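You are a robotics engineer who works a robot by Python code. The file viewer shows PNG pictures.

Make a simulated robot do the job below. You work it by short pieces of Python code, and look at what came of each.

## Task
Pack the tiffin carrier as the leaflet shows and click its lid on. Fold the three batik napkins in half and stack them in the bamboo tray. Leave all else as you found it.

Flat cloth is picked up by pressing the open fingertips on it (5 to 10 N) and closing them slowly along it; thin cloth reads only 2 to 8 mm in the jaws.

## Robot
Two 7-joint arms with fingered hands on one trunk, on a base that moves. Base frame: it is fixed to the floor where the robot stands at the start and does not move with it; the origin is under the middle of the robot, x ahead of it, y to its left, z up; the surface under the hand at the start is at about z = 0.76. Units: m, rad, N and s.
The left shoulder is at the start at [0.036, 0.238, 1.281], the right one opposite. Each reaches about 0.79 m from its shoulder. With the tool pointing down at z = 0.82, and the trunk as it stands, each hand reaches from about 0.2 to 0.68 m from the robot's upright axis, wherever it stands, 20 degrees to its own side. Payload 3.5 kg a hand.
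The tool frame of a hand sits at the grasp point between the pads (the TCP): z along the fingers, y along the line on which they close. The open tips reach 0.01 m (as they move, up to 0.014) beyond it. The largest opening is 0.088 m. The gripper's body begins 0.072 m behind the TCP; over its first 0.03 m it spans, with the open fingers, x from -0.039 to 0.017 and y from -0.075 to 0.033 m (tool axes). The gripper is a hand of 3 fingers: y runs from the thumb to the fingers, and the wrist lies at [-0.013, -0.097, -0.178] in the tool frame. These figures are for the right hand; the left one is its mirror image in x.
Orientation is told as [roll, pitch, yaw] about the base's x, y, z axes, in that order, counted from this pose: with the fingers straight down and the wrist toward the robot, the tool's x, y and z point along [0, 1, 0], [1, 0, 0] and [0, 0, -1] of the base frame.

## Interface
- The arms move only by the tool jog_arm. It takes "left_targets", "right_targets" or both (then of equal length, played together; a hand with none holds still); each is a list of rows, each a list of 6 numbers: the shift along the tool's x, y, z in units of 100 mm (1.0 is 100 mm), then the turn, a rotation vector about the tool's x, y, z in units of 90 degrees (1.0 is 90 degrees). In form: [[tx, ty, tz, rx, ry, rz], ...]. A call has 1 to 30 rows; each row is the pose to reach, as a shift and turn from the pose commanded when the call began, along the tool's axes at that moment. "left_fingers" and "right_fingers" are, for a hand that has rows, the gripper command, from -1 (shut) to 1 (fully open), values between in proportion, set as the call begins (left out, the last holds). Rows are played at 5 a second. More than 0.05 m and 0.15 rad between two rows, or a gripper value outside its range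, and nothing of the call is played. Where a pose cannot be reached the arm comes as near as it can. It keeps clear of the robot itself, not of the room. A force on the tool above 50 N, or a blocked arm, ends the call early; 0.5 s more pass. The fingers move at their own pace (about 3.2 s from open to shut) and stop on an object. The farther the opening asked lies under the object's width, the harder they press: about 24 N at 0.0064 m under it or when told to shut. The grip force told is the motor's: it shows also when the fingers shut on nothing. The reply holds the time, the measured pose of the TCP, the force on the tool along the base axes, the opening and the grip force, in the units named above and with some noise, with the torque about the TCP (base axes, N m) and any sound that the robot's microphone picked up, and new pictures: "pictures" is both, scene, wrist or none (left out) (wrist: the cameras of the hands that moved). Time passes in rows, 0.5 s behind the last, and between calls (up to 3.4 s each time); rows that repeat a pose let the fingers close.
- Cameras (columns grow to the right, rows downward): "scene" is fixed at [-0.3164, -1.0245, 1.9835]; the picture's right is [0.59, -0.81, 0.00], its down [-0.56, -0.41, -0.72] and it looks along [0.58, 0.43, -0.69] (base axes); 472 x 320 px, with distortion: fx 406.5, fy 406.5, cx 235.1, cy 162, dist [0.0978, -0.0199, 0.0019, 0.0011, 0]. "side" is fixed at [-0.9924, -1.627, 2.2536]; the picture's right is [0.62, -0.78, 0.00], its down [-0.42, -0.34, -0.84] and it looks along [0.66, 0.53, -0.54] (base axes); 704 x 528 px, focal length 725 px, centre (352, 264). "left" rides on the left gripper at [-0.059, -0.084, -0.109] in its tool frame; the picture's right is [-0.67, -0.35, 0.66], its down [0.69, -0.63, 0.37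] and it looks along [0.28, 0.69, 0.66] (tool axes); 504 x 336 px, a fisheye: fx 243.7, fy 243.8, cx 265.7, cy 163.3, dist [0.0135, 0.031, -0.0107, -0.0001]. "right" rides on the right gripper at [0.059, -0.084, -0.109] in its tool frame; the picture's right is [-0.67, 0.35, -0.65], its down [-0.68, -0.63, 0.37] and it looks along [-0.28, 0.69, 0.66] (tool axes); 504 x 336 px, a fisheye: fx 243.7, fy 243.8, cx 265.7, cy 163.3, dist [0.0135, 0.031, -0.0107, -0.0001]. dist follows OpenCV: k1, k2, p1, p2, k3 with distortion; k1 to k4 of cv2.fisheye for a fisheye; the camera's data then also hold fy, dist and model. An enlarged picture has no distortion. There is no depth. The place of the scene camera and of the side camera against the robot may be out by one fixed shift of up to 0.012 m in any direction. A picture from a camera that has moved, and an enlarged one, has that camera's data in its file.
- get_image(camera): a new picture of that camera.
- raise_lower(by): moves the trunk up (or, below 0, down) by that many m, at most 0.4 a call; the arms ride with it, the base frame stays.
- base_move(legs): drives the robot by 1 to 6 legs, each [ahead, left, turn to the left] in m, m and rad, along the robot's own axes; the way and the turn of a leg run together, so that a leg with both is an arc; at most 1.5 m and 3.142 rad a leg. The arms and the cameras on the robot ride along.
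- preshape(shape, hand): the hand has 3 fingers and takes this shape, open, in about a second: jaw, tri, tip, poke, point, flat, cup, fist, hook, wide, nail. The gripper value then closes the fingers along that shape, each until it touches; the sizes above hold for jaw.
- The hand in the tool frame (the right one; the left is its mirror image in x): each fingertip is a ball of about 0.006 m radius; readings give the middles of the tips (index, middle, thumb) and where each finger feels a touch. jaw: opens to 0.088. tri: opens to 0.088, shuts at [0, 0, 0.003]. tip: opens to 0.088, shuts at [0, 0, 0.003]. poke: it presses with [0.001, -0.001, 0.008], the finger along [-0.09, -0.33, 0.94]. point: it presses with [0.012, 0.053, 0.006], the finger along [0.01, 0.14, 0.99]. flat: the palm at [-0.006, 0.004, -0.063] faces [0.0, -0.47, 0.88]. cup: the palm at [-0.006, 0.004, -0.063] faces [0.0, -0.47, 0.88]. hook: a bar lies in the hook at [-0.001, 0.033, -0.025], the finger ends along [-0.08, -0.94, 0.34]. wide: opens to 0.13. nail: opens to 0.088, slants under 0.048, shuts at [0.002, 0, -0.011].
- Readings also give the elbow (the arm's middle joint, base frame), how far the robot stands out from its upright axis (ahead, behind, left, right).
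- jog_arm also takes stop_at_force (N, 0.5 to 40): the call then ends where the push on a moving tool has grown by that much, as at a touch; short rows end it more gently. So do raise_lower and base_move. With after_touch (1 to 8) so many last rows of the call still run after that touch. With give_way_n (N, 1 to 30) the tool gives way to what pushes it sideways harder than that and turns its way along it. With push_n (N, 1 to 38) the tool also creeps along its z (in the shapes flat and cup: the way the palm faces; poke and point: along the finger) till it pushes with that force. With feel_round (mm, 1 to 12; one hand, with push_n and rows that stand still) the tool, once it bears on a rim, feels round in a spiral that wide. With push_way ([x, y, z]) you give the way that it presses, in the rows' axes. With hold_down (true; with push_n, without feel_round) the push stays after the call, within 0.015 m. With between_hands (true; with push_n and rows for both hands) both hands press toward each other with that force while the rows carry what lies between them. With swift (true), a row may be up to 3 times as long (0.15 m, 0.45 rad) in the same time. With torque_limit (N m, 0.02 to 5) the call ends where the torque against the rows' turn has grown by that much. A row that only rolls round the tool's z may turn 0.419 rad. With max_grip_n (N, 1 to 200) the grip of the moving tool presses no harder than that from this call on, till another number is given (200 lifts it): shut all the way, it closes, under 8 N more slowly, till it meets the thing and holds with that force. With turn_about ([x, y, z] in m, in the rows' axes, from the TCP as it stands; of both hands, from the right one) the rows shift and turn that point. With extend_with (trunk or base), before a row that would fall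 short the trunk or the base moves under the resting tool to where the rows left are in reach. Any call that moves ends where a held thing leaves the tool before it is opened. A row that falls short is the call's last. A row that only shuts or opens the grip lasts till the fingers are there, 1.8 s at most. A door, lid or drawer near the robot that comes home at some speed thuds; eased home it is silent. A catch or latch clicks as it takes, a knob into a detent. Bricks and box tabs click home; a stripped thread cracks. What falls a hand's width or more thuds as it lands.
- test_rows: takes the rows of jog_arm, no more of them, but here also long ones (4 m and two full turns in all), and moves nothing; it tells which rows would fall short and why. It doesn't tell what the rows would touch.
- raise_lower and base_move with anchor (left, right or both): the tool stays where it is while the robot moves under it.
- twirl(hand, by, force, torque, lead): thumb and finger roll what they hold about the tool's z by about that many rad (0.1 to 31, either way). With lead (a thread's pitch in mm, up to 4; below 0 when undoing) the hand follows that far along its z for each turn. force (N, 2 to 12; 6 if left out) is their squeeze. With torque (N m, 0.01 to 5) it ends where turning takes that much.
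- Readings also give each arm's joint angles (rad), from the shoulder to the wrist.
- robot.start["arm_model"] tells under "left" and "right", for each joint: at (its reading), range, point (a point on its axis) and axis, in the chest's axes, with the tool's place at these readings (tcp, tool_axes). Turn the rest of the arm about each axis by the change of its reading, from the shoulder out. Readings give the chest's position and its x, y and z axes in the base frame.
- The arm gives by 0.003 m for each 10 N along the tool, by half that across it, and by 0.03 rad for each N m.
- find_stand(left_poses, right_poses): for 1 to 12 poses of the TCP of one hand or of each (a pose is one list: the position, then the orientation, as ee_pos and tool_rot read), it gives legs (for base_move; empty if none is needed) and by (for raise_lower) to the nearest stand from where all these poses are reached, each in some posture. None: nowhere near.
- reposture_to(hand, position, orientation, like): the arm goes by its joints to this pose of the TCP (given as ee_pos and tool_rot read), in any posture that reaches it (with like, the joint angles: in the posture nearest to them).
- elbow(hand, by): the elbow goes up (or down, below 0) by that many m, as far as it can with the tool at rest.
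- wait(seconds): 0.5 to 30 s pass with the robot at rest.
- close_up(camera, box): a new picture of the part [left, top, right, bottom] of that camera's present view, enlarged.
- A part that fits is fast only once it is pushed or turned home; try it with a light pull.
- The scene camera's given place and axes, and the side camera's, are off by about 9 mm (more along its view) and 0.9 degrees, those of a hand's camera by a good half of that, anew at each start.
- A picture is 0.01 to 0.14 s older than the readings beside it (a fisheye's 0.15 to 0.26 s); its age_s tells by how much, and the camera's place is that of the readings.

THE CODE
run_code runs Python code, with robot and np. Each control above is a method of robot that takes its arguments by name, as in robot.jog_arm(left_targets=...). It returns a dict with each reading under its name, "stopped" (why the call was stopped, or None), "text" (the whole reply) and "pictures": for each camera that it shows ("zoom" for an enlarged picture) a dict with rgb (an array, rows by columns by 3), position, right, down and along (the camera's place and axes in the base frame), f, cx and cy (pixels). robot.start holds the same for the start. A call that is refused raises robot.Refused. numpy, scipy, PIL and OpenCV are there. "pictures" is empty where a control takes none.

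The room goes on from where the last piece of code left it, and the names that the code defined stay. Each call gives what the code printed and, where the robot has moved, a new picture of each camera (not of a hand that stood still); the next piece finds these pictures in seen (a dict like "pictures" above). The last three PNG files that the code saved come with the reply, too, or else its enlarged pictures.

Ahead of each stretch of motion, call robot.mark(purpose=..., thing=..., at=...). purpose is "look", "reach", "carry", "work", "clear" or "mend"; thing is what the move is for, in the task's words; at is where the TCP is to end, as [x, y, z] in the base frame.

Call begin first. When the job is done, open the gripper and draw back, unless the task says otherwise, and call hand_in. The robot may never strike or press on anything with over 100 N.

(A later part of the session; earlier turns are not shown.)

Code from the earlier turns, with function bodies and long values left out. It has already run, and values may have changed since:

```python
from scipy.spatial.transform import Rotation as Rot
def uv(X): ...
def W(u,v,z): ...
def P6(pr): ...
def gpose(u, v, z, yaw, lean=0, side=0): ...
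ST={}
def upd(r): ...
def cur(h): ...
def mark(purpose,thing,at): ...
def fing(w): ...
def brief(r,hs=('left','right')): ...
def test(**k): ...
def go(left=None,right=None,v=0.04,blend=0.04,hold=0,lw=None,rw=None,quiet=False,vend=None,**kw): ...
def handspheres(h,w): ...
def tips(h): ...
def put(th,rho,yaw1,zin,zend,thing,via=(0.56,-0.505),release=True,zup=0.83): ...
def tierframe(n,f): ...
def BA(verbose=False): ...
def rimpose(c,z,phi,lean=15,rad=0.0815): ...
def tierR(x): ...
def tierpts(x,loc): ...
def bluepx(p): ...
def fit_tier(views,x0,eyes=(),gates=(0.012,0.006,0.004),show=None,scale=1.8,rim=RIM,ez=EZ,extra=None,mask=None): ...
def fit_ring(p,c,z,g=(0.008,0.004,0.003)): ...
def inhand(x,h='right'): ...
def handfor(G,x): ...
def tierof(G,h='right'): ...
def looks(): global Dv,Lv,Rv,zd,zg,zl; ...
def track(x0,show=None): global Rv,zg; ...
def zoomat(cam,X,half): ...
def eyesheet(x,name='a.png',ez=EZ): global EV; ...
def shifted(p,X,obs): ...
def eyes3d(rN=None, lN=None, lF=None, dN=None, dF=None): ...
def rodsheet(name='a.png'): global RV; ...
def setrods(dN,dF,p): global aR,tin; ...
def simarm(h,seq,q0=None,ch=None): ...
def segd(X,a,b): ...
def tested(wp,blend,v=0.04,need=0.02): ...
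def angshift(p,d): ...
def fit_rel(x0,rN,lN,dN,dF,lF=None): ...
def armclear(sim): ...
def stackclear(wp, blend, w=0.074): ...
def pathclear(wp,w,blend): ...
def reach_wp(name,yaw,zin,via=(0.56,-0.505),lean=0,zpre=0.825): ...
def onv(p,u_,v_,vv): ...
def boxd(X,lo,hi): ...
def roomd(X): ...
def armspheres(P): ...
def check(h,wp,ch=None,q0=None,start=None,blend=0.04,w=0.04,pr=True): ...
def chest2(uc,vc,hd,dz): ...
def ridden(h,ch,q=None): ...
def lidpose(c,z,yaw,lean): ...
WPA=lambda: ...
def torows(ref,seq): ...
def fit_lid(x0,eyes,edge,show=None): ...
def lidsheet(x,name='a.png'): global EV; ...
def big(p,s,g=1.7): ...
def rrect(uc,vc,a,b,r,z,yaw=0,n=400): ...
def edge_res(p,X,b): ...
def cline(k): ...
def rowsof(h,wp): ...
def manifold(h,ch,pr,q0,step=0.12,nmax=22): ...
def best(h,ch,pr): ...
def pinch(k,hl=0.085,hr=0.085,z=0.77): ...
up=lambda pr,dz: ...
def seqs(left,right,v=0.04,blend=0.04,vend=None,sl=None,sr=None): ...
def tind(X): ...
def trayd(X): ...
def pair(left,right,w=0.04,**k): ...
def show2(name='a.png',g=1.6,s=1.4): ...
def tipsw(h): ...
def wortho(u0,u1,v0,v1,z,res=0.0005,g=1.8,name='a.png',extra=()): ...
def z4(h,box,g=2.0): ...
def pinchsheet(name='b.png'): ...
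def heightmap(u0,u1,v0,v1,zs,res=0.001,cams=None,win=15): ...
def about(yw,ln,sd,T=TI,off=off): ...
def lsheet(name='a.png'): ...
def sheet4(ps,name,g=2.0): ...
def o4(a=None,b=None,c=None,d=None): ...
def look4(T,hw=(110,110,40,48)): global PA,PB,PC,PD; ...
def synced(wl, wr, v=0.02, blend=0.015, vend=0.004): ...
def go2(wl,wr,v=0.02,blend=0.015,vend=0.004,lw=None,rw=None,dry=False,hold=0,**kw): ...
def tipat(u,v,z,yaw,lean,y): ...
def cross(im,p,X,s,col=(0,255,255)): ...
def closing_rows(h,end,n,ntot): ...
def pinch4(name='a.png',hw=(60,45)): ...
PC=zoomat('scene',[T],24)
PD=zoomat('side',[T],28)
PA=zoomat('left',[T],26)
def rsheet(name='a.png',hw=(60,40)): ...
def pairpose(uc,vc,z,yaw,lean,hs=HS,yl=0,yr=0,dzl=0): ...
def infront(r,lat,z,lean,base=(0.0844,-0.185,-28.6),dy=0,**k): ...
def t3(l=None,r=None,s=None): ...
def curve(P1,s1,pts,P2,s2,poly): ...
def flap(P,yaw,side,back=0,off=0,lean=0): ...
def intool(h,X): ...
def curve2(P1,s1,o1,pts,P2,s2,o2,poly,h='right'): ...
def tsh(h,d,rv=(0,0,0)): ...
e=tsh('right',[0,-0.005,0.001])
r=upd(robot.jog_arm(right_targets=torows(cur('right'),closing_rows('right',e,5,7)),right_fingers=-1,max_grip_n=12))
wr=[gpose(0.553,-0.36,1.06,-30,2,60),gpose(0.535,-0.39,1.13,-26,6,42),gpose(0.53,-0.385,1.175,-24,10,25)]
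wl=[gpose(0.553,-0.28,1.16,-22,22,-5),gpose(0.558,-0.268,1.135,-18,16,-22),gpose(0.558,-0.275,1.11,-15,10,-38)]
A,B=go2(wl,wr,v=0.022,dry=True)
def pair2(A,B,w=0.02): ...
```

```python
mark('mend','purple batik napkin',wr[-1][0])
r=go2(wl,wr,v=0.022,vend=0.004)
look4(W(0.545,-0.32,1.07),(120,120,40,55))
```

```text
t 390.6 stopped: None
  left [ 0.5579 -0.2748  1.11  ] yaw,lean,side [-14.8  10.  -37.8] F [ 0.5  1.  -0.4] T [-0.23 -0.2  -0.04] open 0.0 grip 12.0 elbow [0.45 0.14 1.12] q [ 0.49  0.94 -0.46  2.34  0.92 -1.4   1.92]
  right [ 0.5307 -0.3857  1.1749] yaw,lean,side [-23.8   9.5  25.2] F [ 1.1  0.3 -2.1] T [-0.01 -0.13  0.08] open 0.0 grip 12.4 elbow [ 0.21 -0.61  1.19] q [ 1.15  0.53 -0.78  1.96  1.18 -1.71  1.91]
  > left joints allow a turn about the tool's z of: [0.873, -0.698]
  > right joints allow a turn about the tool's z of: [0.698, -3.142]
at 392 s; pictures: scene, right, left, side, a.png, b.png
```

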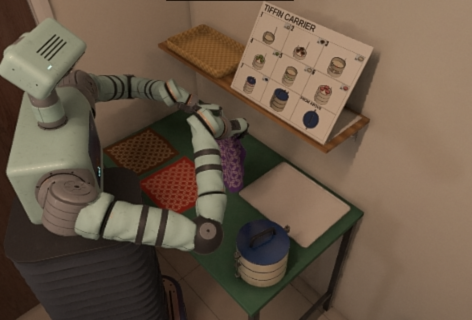

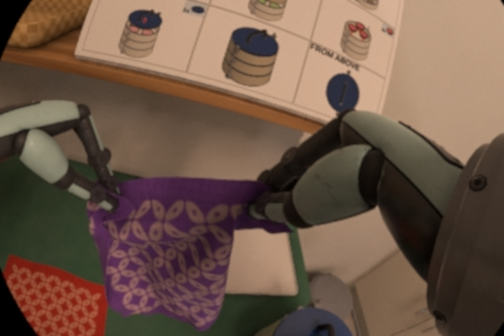

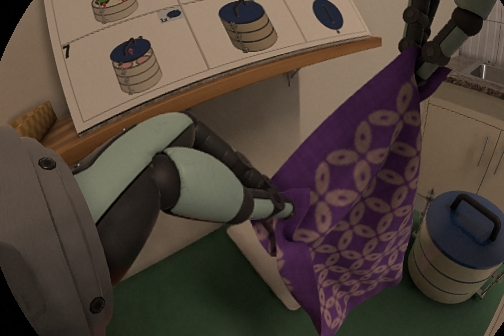

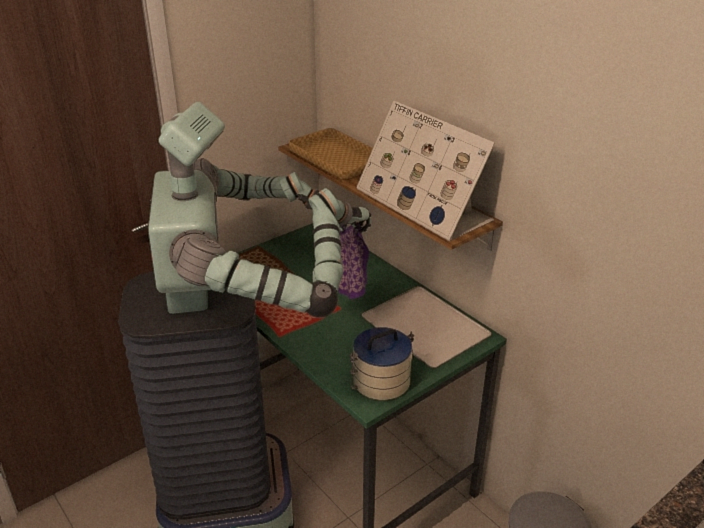

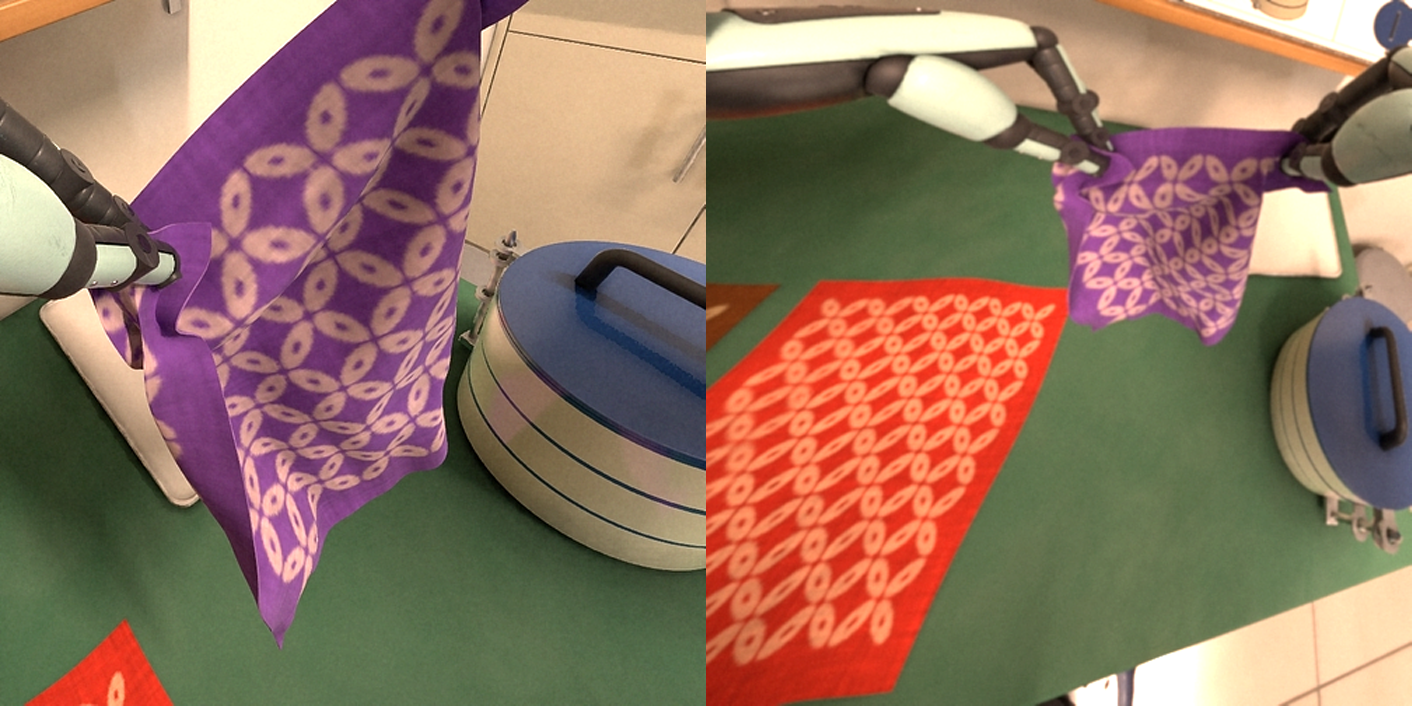

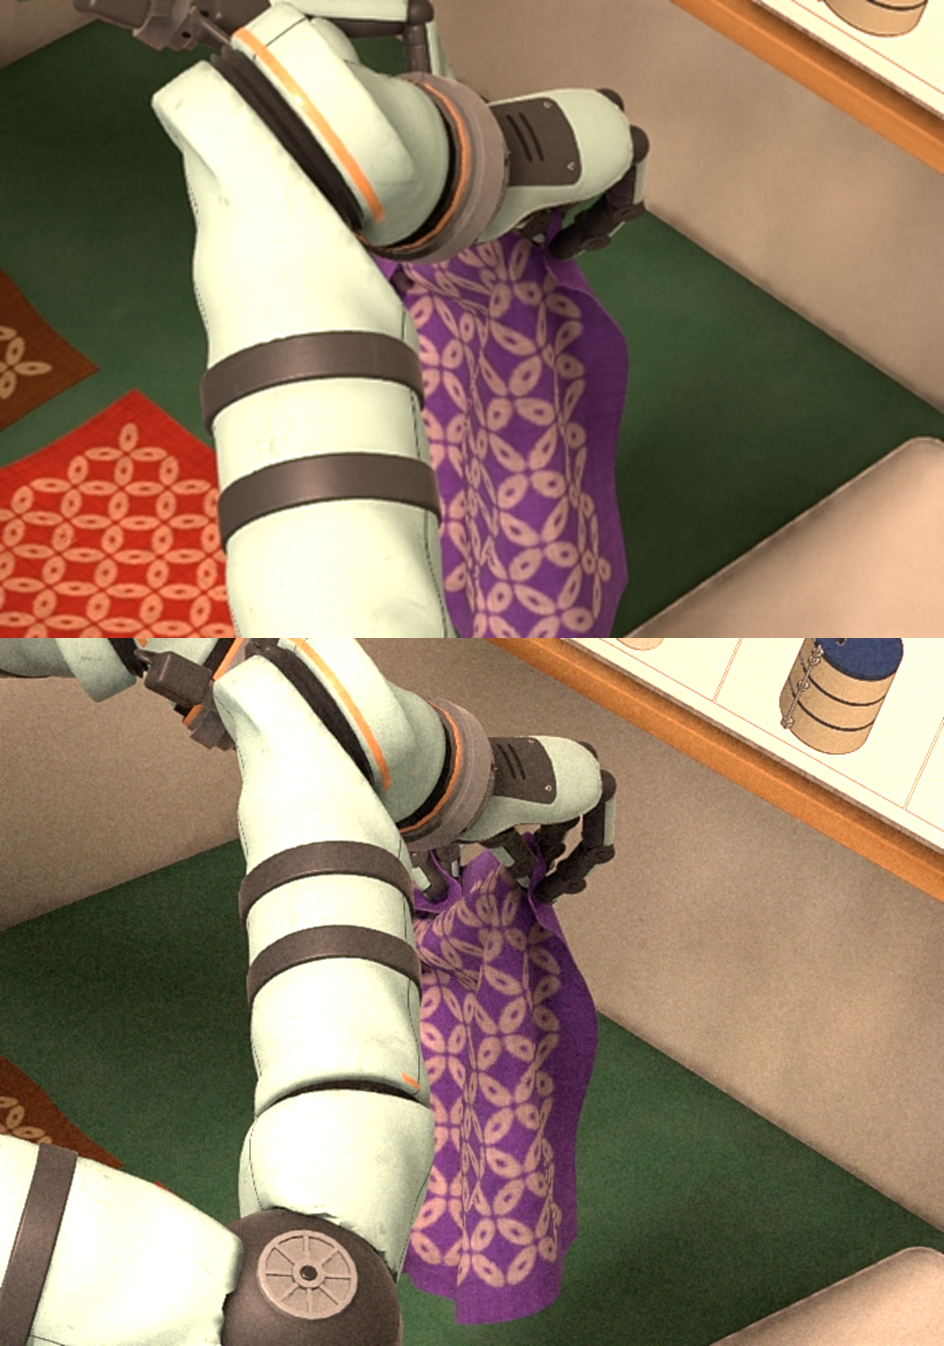

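```python
l1=tsh('left',[0,0,-0.05]); l2=gpose(0.54,-0.2,1.10,-12,5,-52)
r2=gpose(0.54,-0.355,1.20,-24,16,0)
A,B=synced([l1,l2],[gpose(0.535,-0.375,1.185,-24,12,15),r2],0.025,0.02,0.004)
A=[cur('left')]*3+A; B=[cur('right')]*3+B
pair2(A,B,0.03); check('left',[l1,l2]); check('right',[r2])
mark('clear','purple batik napkin',l2[0])
r=upd(robot.jog_arm(left_targets=torows(cur('left'),A),right_targets=torows(cur('right'),B),left_fingers=fing(0.032))); brief(r)
look4(W(0.545,-0.33,1.04),(120,120,40,60))
```

```text
hand gap [0.098 0.098 0.098 0.095 0.089 0.083 0.084 0.09  0.097 0.102 0.106 0.109 0.11 ]
left arm {'lwall': 0.041} hand {} err 0.0001 margin 0.09(j4) |q6|min 0.94 q [ 0.03  1.06 -0.14  2.42  0.94 -0.94  1.77] elbow [0.38 0.23 1.12]
right arm {} hand {} err 0.0 margin 0.56(j4) |q6|min 1.73 q [ 1.46  0.35 -0.99  1.8   1.35 -2.22  2.14] elbow [ 0.28 -0.55  1.26]
t 396.6 stopped: None
  left [ 0.5406 -0.1996  1.0999] yaw,lean,side [-12.3   4.8 -52. ] F [ 0.6  2.2 -0.6] T [-0.17 -0.18 -0.12] open 0.033 grip 0.1 elbow [0.37 0.23 1.13] q [ 0.02  1.07 -0.13  2.41  0.96 -0.93  1.75]
  right [ 0.5399 -0.355   1.1995] yaw,lean,side [-24.   16.4  -0.3] F [ 1.2 -0.5 -1.3] T [-0.    0.06  0.  ] open 0.0 grip 12.3 elbow [ 0.27 -0.55  1.26] q [ 1.47  0.35 -0.99  1.8   1.35 -2.23  2.16]
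  > left joints allow a turn about the tool's z of: [5.934, -0.873]
  > right joints allow a turn about the tool's z of: [0.524, -2.967]
at 398 s; pictures: scene, right, left, side, a.png, b.png
```

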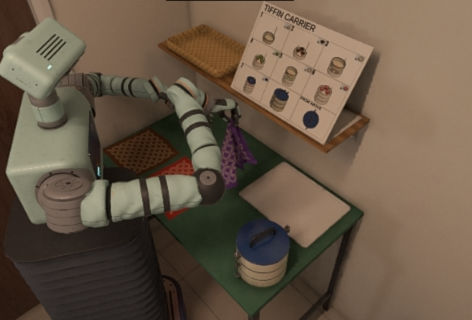

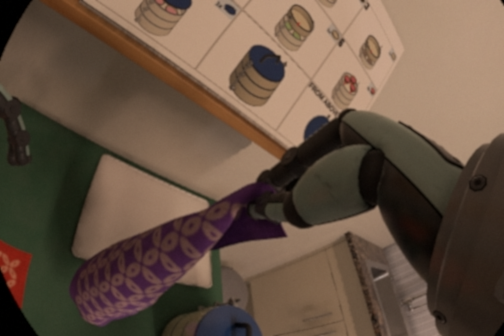

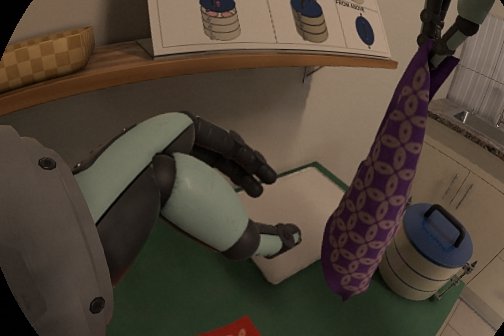

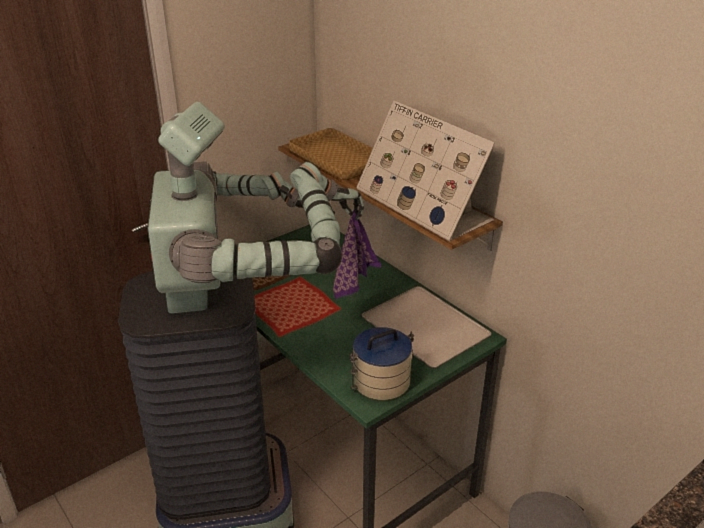

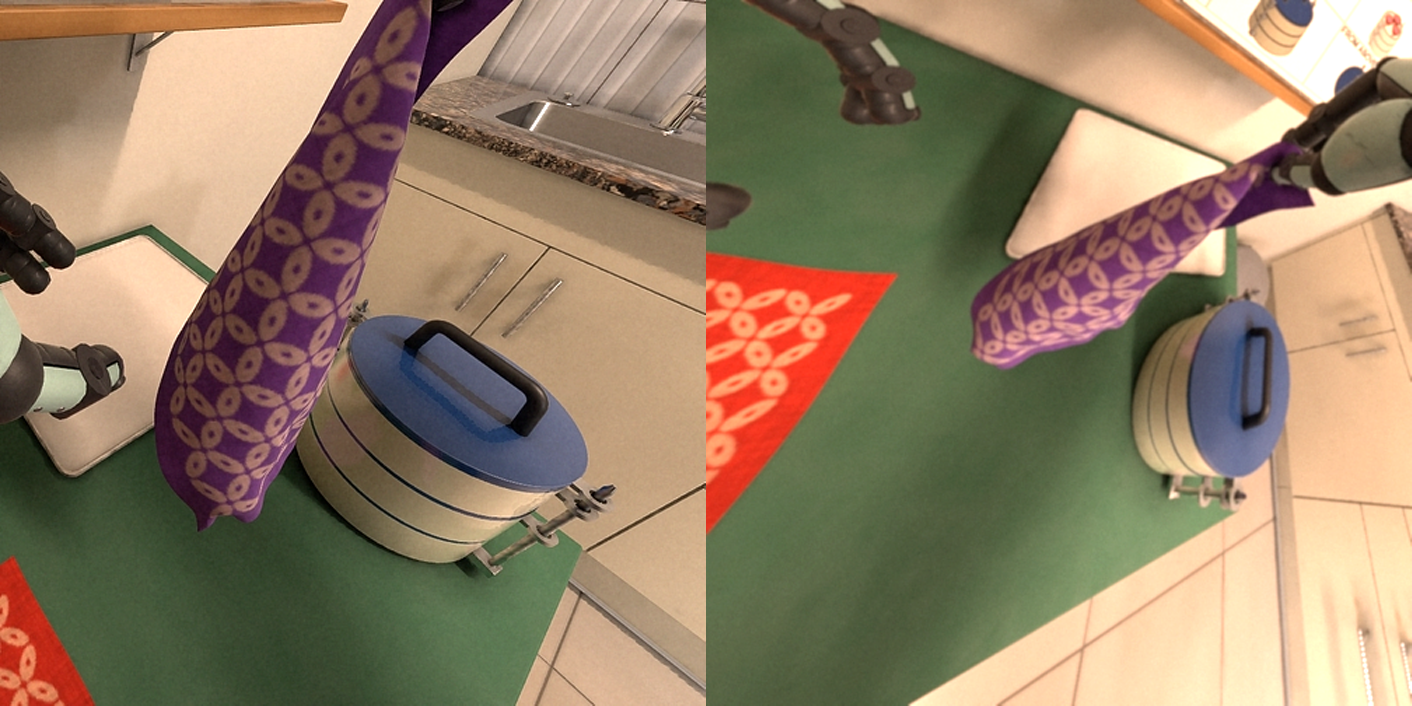

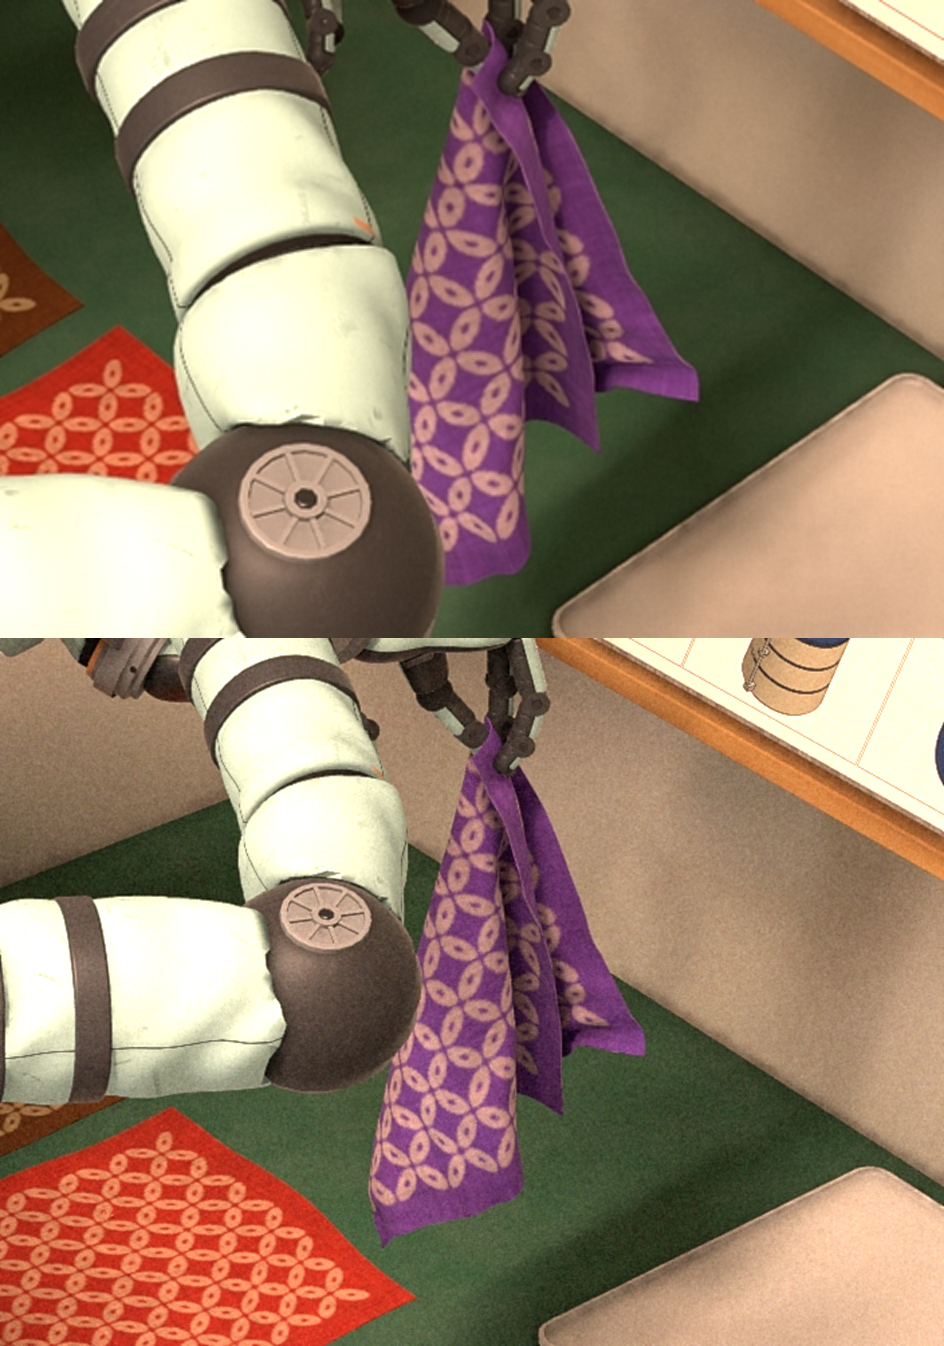

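```python
print('C0',o4(None,None,(698,401),(645,1055)))
print('D',o4(None,None,(598,452),(562,1113)))
print('bottom',o4((202,531),(973,353),None,(385,1247)),o4((202,531),None,None,(385,1247)))
print('petal',o4(None,None,(625,355),(590,1018)),o4(None,None,(600,330),(573,1005)))
print('edge'); curve2(PC,2,(0,0),[(560,120),(600,200),(630,280),(665,335),(695,370)],PD,1.341,(0,638),[(520,765),(560,850),(585,920),(605,975),(640,1025),(645,1055)])
print('bottom edge'); curve2(PC,2,(0,0),[(670,398),(640,392),(605,389)],PD,1.341,(0,638),[(645,1055),(610,1050),(580,1047),(565,1057)])
for yaw in (60,90,110,130):
  for P_ in [(0.54,-0.355,1.2),(0.50,-0.33,1.22)]:
    wp=[gpose(*P_,-24+(yaw+24)*t,16*(1-t),0) for t in (0.33,0.66,1)]
    print(yaw,P_,end=' '); check('right',wp)
```

```text
C0 (array([ 0.5826, -0.4232,  1.0336]), [0.0009, 0.0009])
D (array([ 0.5655, -0.3796,  0.982 ]), [0.0021, 0.0021])
bottom (array([ 0.5014, -0.3041,  0.8832]), [0.0042, 0.0049, 0.0017]) (array([ 0.4993, -0.3077,  0.8841]), [0.0003, 0.0003])
petal (array([ 0.5729, -0.3899,  1.0432]), [0.0004, 0.0004]) (array([ 0.5811, -0.3664,  1.036 ]), [0.0002, 0.0002])
edge
(560, 120) [544. 815.] [ 0.5743 -0.3491  1.145 ] [0.0, 0.0] [0.0197 0.0124 0.0604]
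(600, 200) [577. 898.] [ 0.6023 -0.3434  1.0819] [0.0, 0.0] [0.0366 0.017  0.1274]
(630, 280) [596. 950.] [ 0.5769 -0.3885  1.0824] [0.0, 0.0] [-0.0149  0.0124  0.1258]
(665, 335) [ 625. 1003.] [ 0.5899 -0.3968  1.0487] [0.0, 0.0] [-0.017   0.0176  0.1625]
(695, 370) [ 640. 1025.] [ 0.5795 -0.4231  1.0534] [0.0015, 0.0015] [-0.0454  0.02    0.1584]
bottom edge
(670, 398) [ 626. 1052.] [ 0.5773 -0.4133  1.0321] [0.0, 0.0] [-0.0372  0.0083  0.1771]
(640, 392) [ 603. 1049.] [ 0.573  -0.3999  1.0288] [0.0001, 0.0001] [-0.0267 -0.0016  0.1776]
(605, 389) [ 575. 1050.] [ 0.5682 -0.3836  1.022 ] [0.0, 0.0] [-0.0138 -0.0141  0.1809]
60 (0.54, -0.355, 1.2) right arm {} hand {} err 0.0 margin 0.67(j6) |q6|min 1.60 q [ 1.4   0.35 -0.68  1.31  2.05 -1.78  0.13] elbow [ 0.27 -0.56  1.25]
60 (0.5, -0.33, 1.22) right arm {} hand {} err 0.0001 margin 0.57(j4) |q6|min 1.76 q [ 1.37  0.36 -0.62  1.52  2.06 -1.87  0.35] elbow [ 0.27 -0.56  1.24]
90 (0.54, -0.355, 1.2) right arm {} hand {} err 0.0 margin 0.44(j5) |q6|min 1.54 q [ 1.51  0.24 -0.67  0.94  2.42 -2.09 -0.34] elbow [ 0.29 -0.52  1.28]
90 (0.5, -0.33, 1.22) right arm {} hand {} err 0.0 margin 0.43(j5) |q6|min 1.67 q [ 1.46  0.28 -0.64  1.23  2.43 -2.09 -0.12] elbow [ 0.28 -0.54  1.26]
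110 (0.54, -0.355, 1.2) right arm {'board': 0.055} hand {} err 0.0001 margin 0.19(j5) |q6|min 1.51 q [ 1.66  0.11 -0.69  0.57  2.68 -2.43 -0.58] elbow [ 0.31 -0.47  1.31]
110 (0.5, -0.33, 1.22) right arm {} hand {} err 0.0 margin 0.15(j5) |q6|min 1.64 q [ 1.56  0.22 -0.7   0.99  2.71 -2.34 -0.35] elbow [ 0.3  -0.51  1.29]
130 (0.54, -0.355, 1.2) right arm {'board': 0.044} hand {'board': 0.036} err 0.0901 margin 0.01(j5) |q6|min 1.48 q [ 1.87 -0.06 -0.12  0.04  2.85 -2.85 -0.09] elbow [ 0.31 -0.41  1.36]
130 (0.5, -0.33, 1.22) right arm {'board': 0.069} hand {} err 0.045 margin 0.01(j5) |q6|min 1.60 q [ 1.7   0.14 -0.82  0.73  2.85 -2.7  -0.48] elbow [ 0.31 -0.47  1.32]
at 398 s; pictures: none, as the robot has not moved
```

```python
wr=[gpose(0.53,-0.35,1.215,15,10,-8),gpose(0.52,-0.345,1.225,52,5,-16),gpose(0.51,-0.345,1.23,88,0,-22)]
wl=[gpose(0.545,-0.195,1.10,-20,4,-54),gpose(0.55,-0.195,1.095,-27,2,-57),gpose(0.555,-0.195,1.09,-34,0,-60)]
A,B=go2(wl,wr,v=0.028,dry=True); pair2(A,B,0.03)
check('left',wl); check('right',wr)
```

```text
26 rows; span 0.185 0.21
every row is in reach
hand gap [0.112 0.117 0.127 0.138 0.15  0.161 0.161 0.16  0.16  0.159 0.159 0.159 0.159 0.159 0.16  0.161 0.162 0.163 0.164 0.166 0.167 0.168 0.169 0.17  0.171 0.171]
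left arm {'lwall': 0.024, 'shelf': 0.071} hand {} err 0.0002 margin 0.12(j4) |q6|min 0.48 q [ 0.18  1.25 -0.3   2.05  2.03 -0.63  0.67] elbow [0.41 0.23 1.18]
right arm {} hand {} err 0.0001 margin 0.66(j4) |q6|min 1.62 q [ 1.35  0.42 -0.62  1.57  2.09 -1.77 -0.32] elbow [ 0.26 -0.58  1.24]
at 399 s; pictures: scene, side
```

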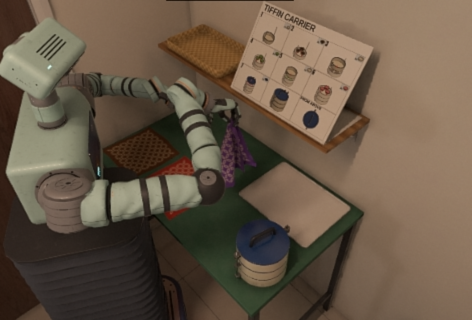

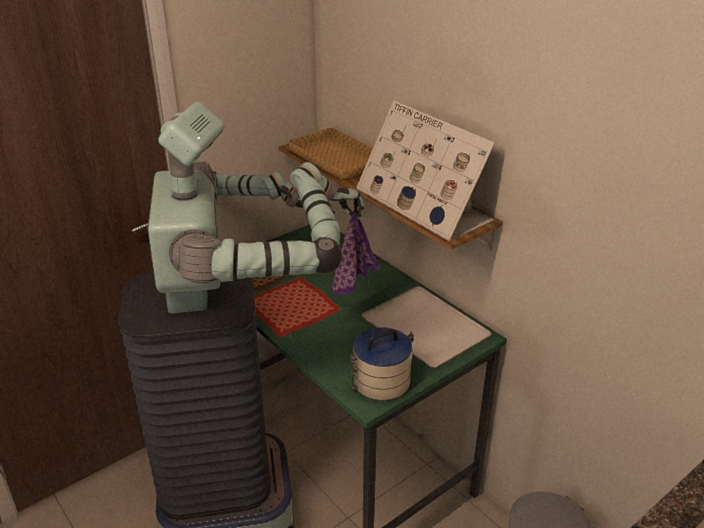

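```python
wr=[gpose(0.53,-0.36,1.215,15,10,-8),gpose(0.52,-0.365,1.225,52,5,-16),gpose(0.51,-0.37,1.23,88,0,-22)]
check('right',wr); test(right=wr,v=0.03)
mark('mend','purple batik napkin',wr[-1][0])
r=go(right=wr,v=0.03,vend=0.003)
look4(W(0.52,-0.34,1.07),(120,120,40,60))
```

```text
right arm {} hand {} err 0.0001 margin 0.66(j4) |q6|min 1.62 q [ 1.33  0.46 -0.6   1.56  2.13 -1.79 -0.36] elbow [ 0.25 -0.59  1.24]
23 rows; every row is in reach
right fingertips at the last pose, as now bent (base frame): [[0.418, -0.465, 1.225], [0.432, -0.471, 1.23], [0.422, -0.472, 1.227]]
t 404.2 stopped: None
  right [ 0.5101 -0.3702  1.2305] yaw,lean,side [ 87.8   0.2 -21.8] F [ 2.4 -0.2 -0.4] T [0.09 0.42 0.25] open 0.0 grip 12.3 elbow [ 0.25 -0.59  1.25] q [ 1.34  0.46 -0.6   1.56  2.13 -1.79 -0.35]
  > right joints allow a turn about the tool's z of: [2.269, -1.222]
at 405 s; pictures: scene, right, side, a.png, b.png
```

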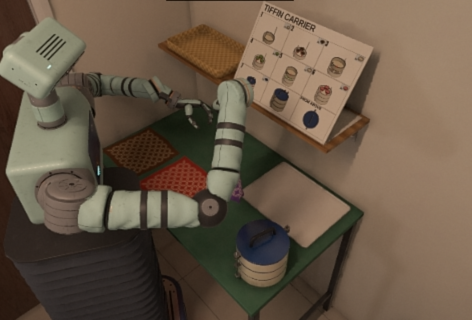

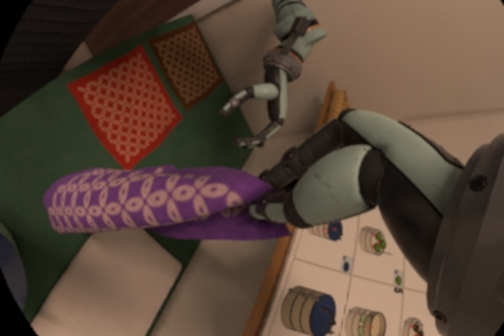

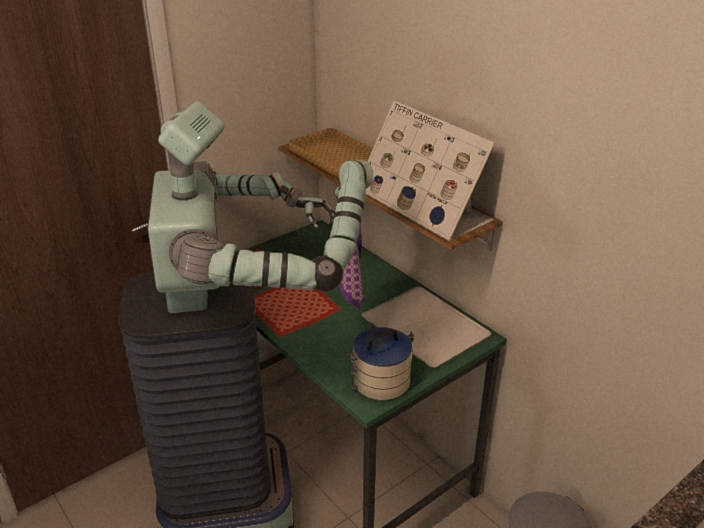

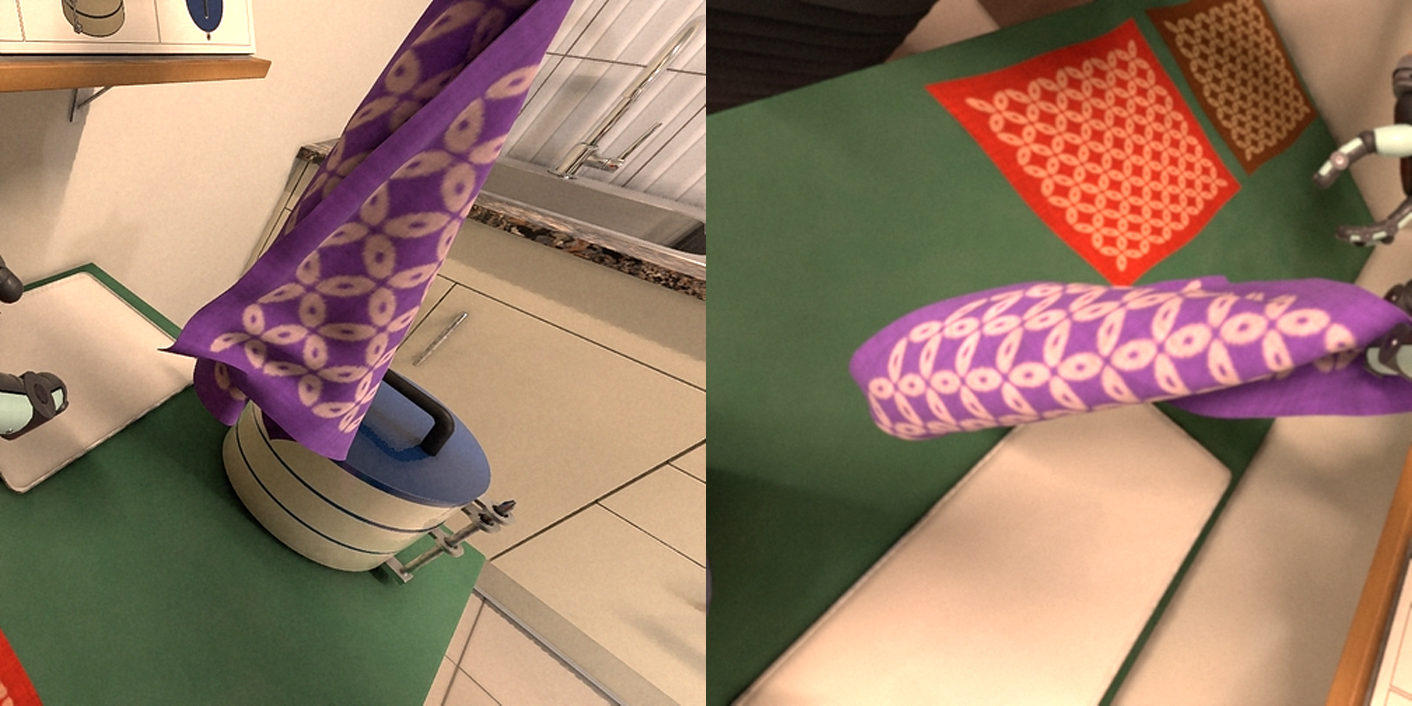

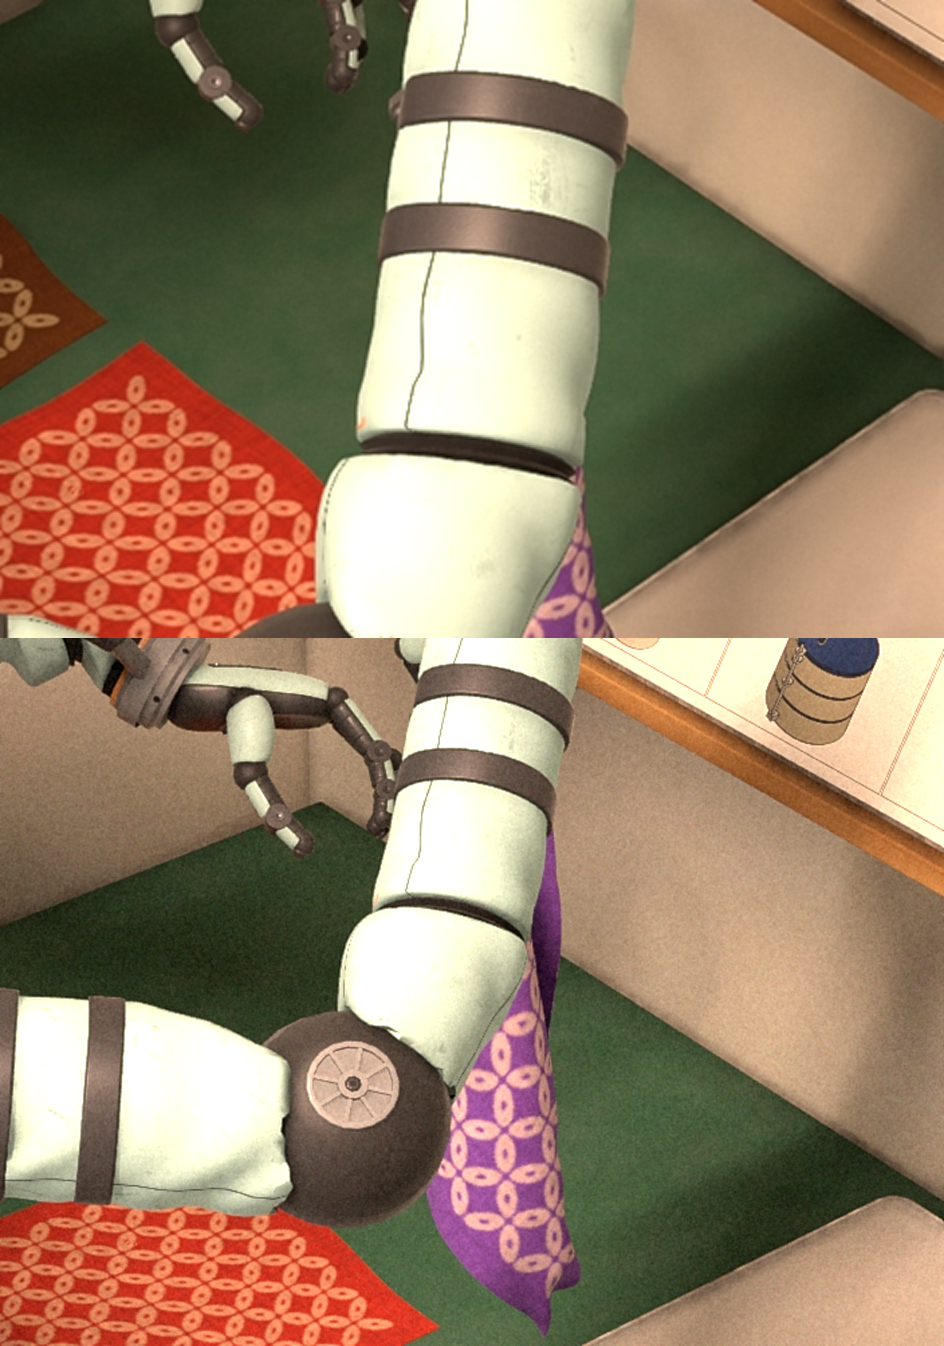

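```python
print('C0',o4((160,350),(1225,277)))
X=o4((160,350),(1225,277))[0]
look4(W(X[0]-0.02,X[1]-0.02,X[2]+0.0),(45,45,20,26))
```

```text
C0 (array([ 0.5317, -0.2897,  1.0561]), [0.0007, 0.0007])
at 405 s; pictures: a.png, b.png
```

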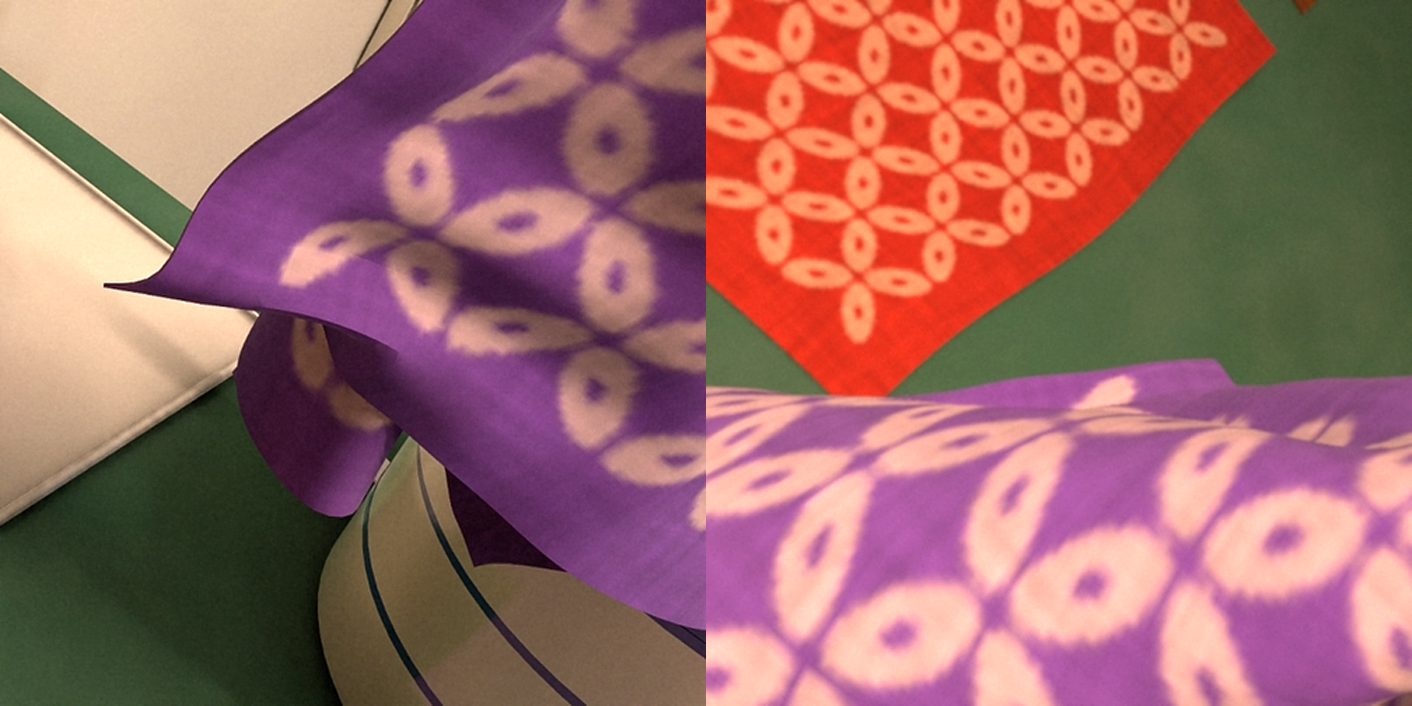

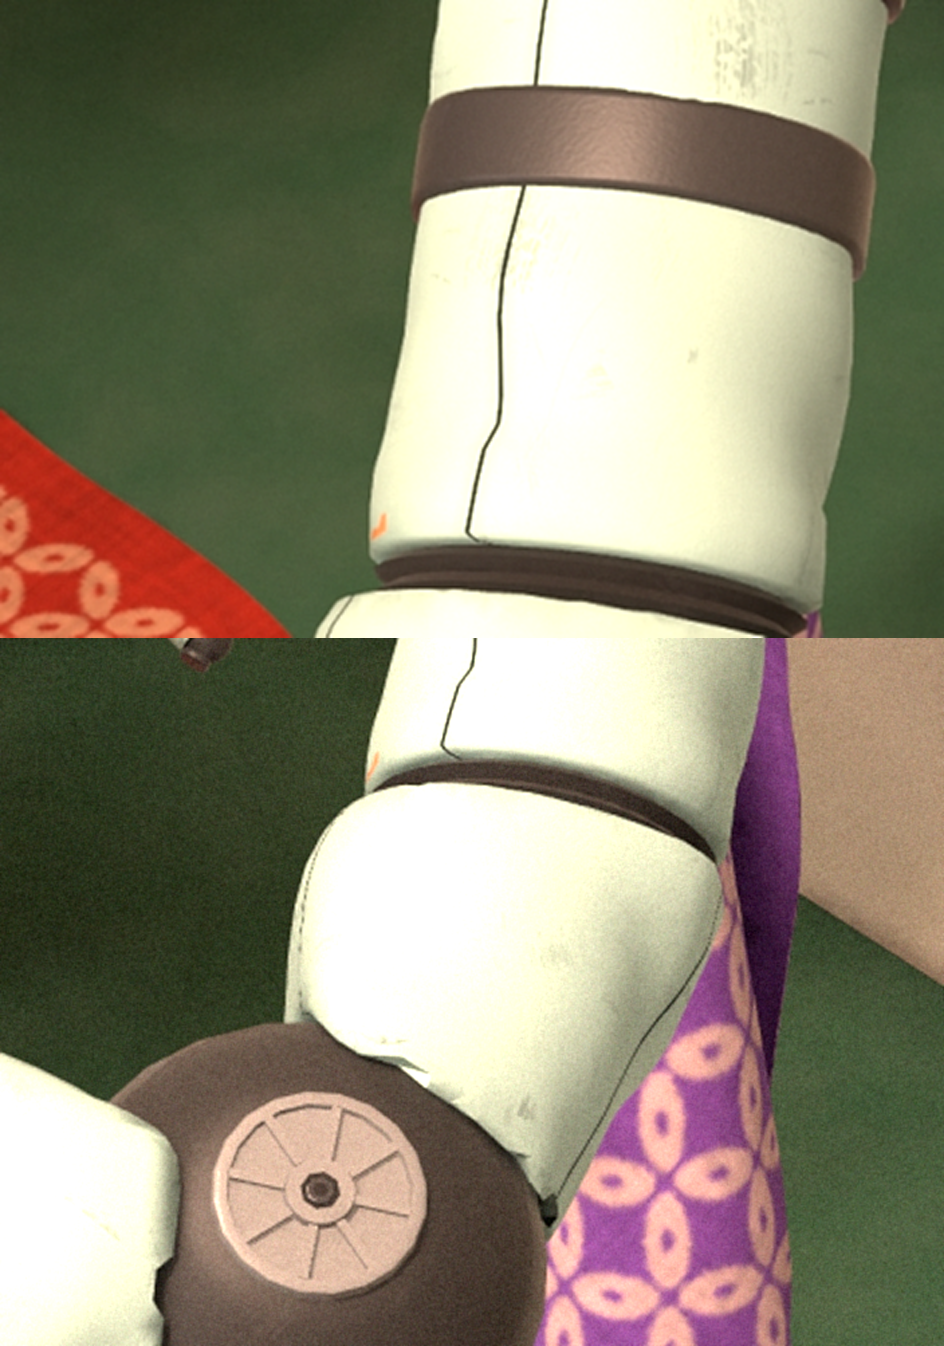

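```python
from scipy.optimize import least_squares
T1=o4((105,286),(1213,360)); T2=o4((285,283),(1130,378)); print(T1,T2)
def rayd(P,u,v):
    d=np.array(P['along'])+np.array(P['right'])*(u-P['cx'])/P['f']+np.array(P['down'])*(v-P['cy'])/P['f']; return d/np.linalg.norm(d)
def recon(P,s,o,pts,anch,d0):
    M=np.array([p[0] for p in pts])*0.0354; D=np.array([rayd(P,(p[1][0]-o[0])/s,(p[1][1]-o[1])/s) for p in pts]); C=np.array(P['position'])
    prs=[(i,j,np.linalg.norm(M[i]-M[j])) for i in range(len(M)) for j in range(i) if np.linalg.norm(M[i]-M[j])<0.037]
    def f(t):
        X=C+D*t[:,None]; r=[(np.linalg.norm(X[i]-X[j])-L)*(1 if L<0.027 else 0.3) for i,j,L in prs]
        r+=[0.5*(t[i]-np.linalg.norm(W(*A)-C)) for i,A in anch]; return r
    out=[]
    rng=np.random.default_rng(0)
    for k in range(40):
        g=rng.normal(size=2)*0.5; s_=least_squares(f,d0+M@g); out.append((s_.cost,s_.x))
    out.sort(key=lambda a:a[0]); seen_=[]
    for c,t in out:
        if any(np.abs(t-x).max()<0.002 for x in seen_): continue
        seen_.append(t); print('rms',np.sqrt(2*c/len(prs)).round(5)); 
        for p,X in zip(pts,uv(C+D*t[:,None])): print('  ',p[0],X.round(4))
        if len(seen_)>=2: break
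    return uv(C+D*seen_[0][:,None])
pts=[((0,0),(105,286)),((.5,.5),(283,286)),((.75,.75),(333,244)),((1,1),(440,237)),((.75,1.25),(418,175)),((1.25,.75),(422,277)),((1.25,1.25),(520,220)),((1.5,1.5),(607,207)),((.75,1.75),(505,90)),((1.75,.75),(515,328)),((1,2),(605,65)),((2,1),(618,340)),((1.25,1.75),(606,143)),((1.75,1.25),(617,277)),((2.25,.75),(600,392)),((2.75,.75),(672,458))]
XX=recon(PA,1.4,(0,0),pts,[(0,T1[0]),(1,T2[0])],0.26)
```

```text
(array([ 0.5314, -0.2888,  1.0538]), [0.0009, 0.0009]) (array([ 0.5171, -0.3089,  1.0598]), [0.0007, 0.0007])
rms 0.00054
   (0, 0) [ 0.5324 -0.2892  1.0538]
   (0.5, 0.5) [ 0.5163 -0.3086  1.0591]
   (0.75, 0.75) [ 0.517  -0.3214  1.0613]
   (1, 1) [ 0.5072 -0.3297  1.0677]
   (0.75, 1.25) [ 0.5128 -0.3253  1.0776]
   (1.25, 0.75) [ 0.5077 -0.3354  1.0557]
   (1.25, 1.25) [ 0.5016 -0.3388  1.0719]
   (1.5, 1.5) [ 0.4951 -0.3478  1.0761]
   (0.75, 1.75) [ 0.5102 -0.3307  1.0936]
   (1.75, 0.75) [ 0.4957 -0.3472  1.0493]
   (1, 2) [ 0.5038 -0.341   1.0991]
   (2, 1) [ 0.485  -0.3534  1.054 ]
   (1.25, 1.75) [ 0.4989 -0.3431  1.0876]
   (1.75, 1.25) [ 0.4894 -0.3502  1.0654]
   (2.25, 0.75) [ 0.4831 -0.3565  1.0419]
   (2.75, 0.75) [ 0.4714 -0.366   1.0326]
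rms 0.00077
   (0, 0) [ 0.5324 -0.2892  1.0538]
   (0.5, 0.5) [ 0.5164 -0.3088  1.059 ]
   (0.75, 0.75) [ 0.5171 -0.3217  1.0611]
   (1, 1) [ 0.5072 -0.3301  1.0674]
   (0.75, 1.25) [ 0.5129 -0.3257  1.0773]
   (1.25, 0.75) [ 0.5078 -0.3357  1.0554]
   (1.25, 1.25) [ 0.5017 -0.3392  1.0716]
   (1.5, 1.5) [ 0.4952 -0.3482  1.0758]
   (0.75, 1.75) [ 0.5103 -0.3312  1.0934]
   (1.75, 0.75) [ 0.4958 -0.3476  1.0491]
   (1, 2) [ 0.5039 -0.3414  1.0988]
   (2, 1) [ 0.485  -0.3538  1.0538]
   (1.25, 1.75) [ 0.499  -0.3435  1.0874]
   (1.75, 1.25) [ 0.4895 -0.3505  1.0652]
   (2.25, 0.75) [ 0.4831 -0.3567  1.0418]
   (2.75, 0.75) [ 0.4704 -0.3453  1.0476]
at 405 s; pictures: none, as the robot has not moved
```

```python
PL_=(0.515,-0.311,1.060)
wp=[flap(PL_,-28,-59,0.07),flap(PL_,-33,-61,0.04)]
check('left',wp+[flap(PL_,-33,-61,0)]); pair(wp+[flap(PL_,-33,-61,0)],[cur('right')],0.03); test(left=wp)
mark('reach','purple batik napkin',wp[-1][0])
r=go(left=wp,v=0.025,vend=0.004)
look4(W(*PL_),(55,45,20,26))
```

```text
left arm {'lwall': 0.043} hand {} err 0.0001 margin 0.12(j4) |q6|min 0.65 q [ 0.39  0.91 -0.54  2.06  1.31 -0.67  1.25] elbow [0.44 0.15 1.1 ]
8 rows; min gap hands,tiffin,tray [0.136 0.237 0.12 ] at rows [7 7 4]
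7 rows; every row is in reach
left fingertips at the last pose, as now bent (base frame): [[0.477, -0.405, 1.084], [0.482, -0.399, 1.072], [0.448, -0.37, 1.08]]
t 406.8 stopped: None
  left [ 0.5356 -0.2798  1.0811] yaw,lean,side [-32.8   0.2 -61. ] F [-0.9  2.7 -2.5] T [-0.29 -0.18  0.18] open 0.033 grip 0.0 elbow [0.43 0.18 1.13] q [ 0.37  1.04 -0.48  2.08  1.5  -0.64  1.14]
  > left joints allow a turn about the tool's z of: [0.0, -2.269]
at 407 s; pictures: scene, left, side, a.png, b.png
```

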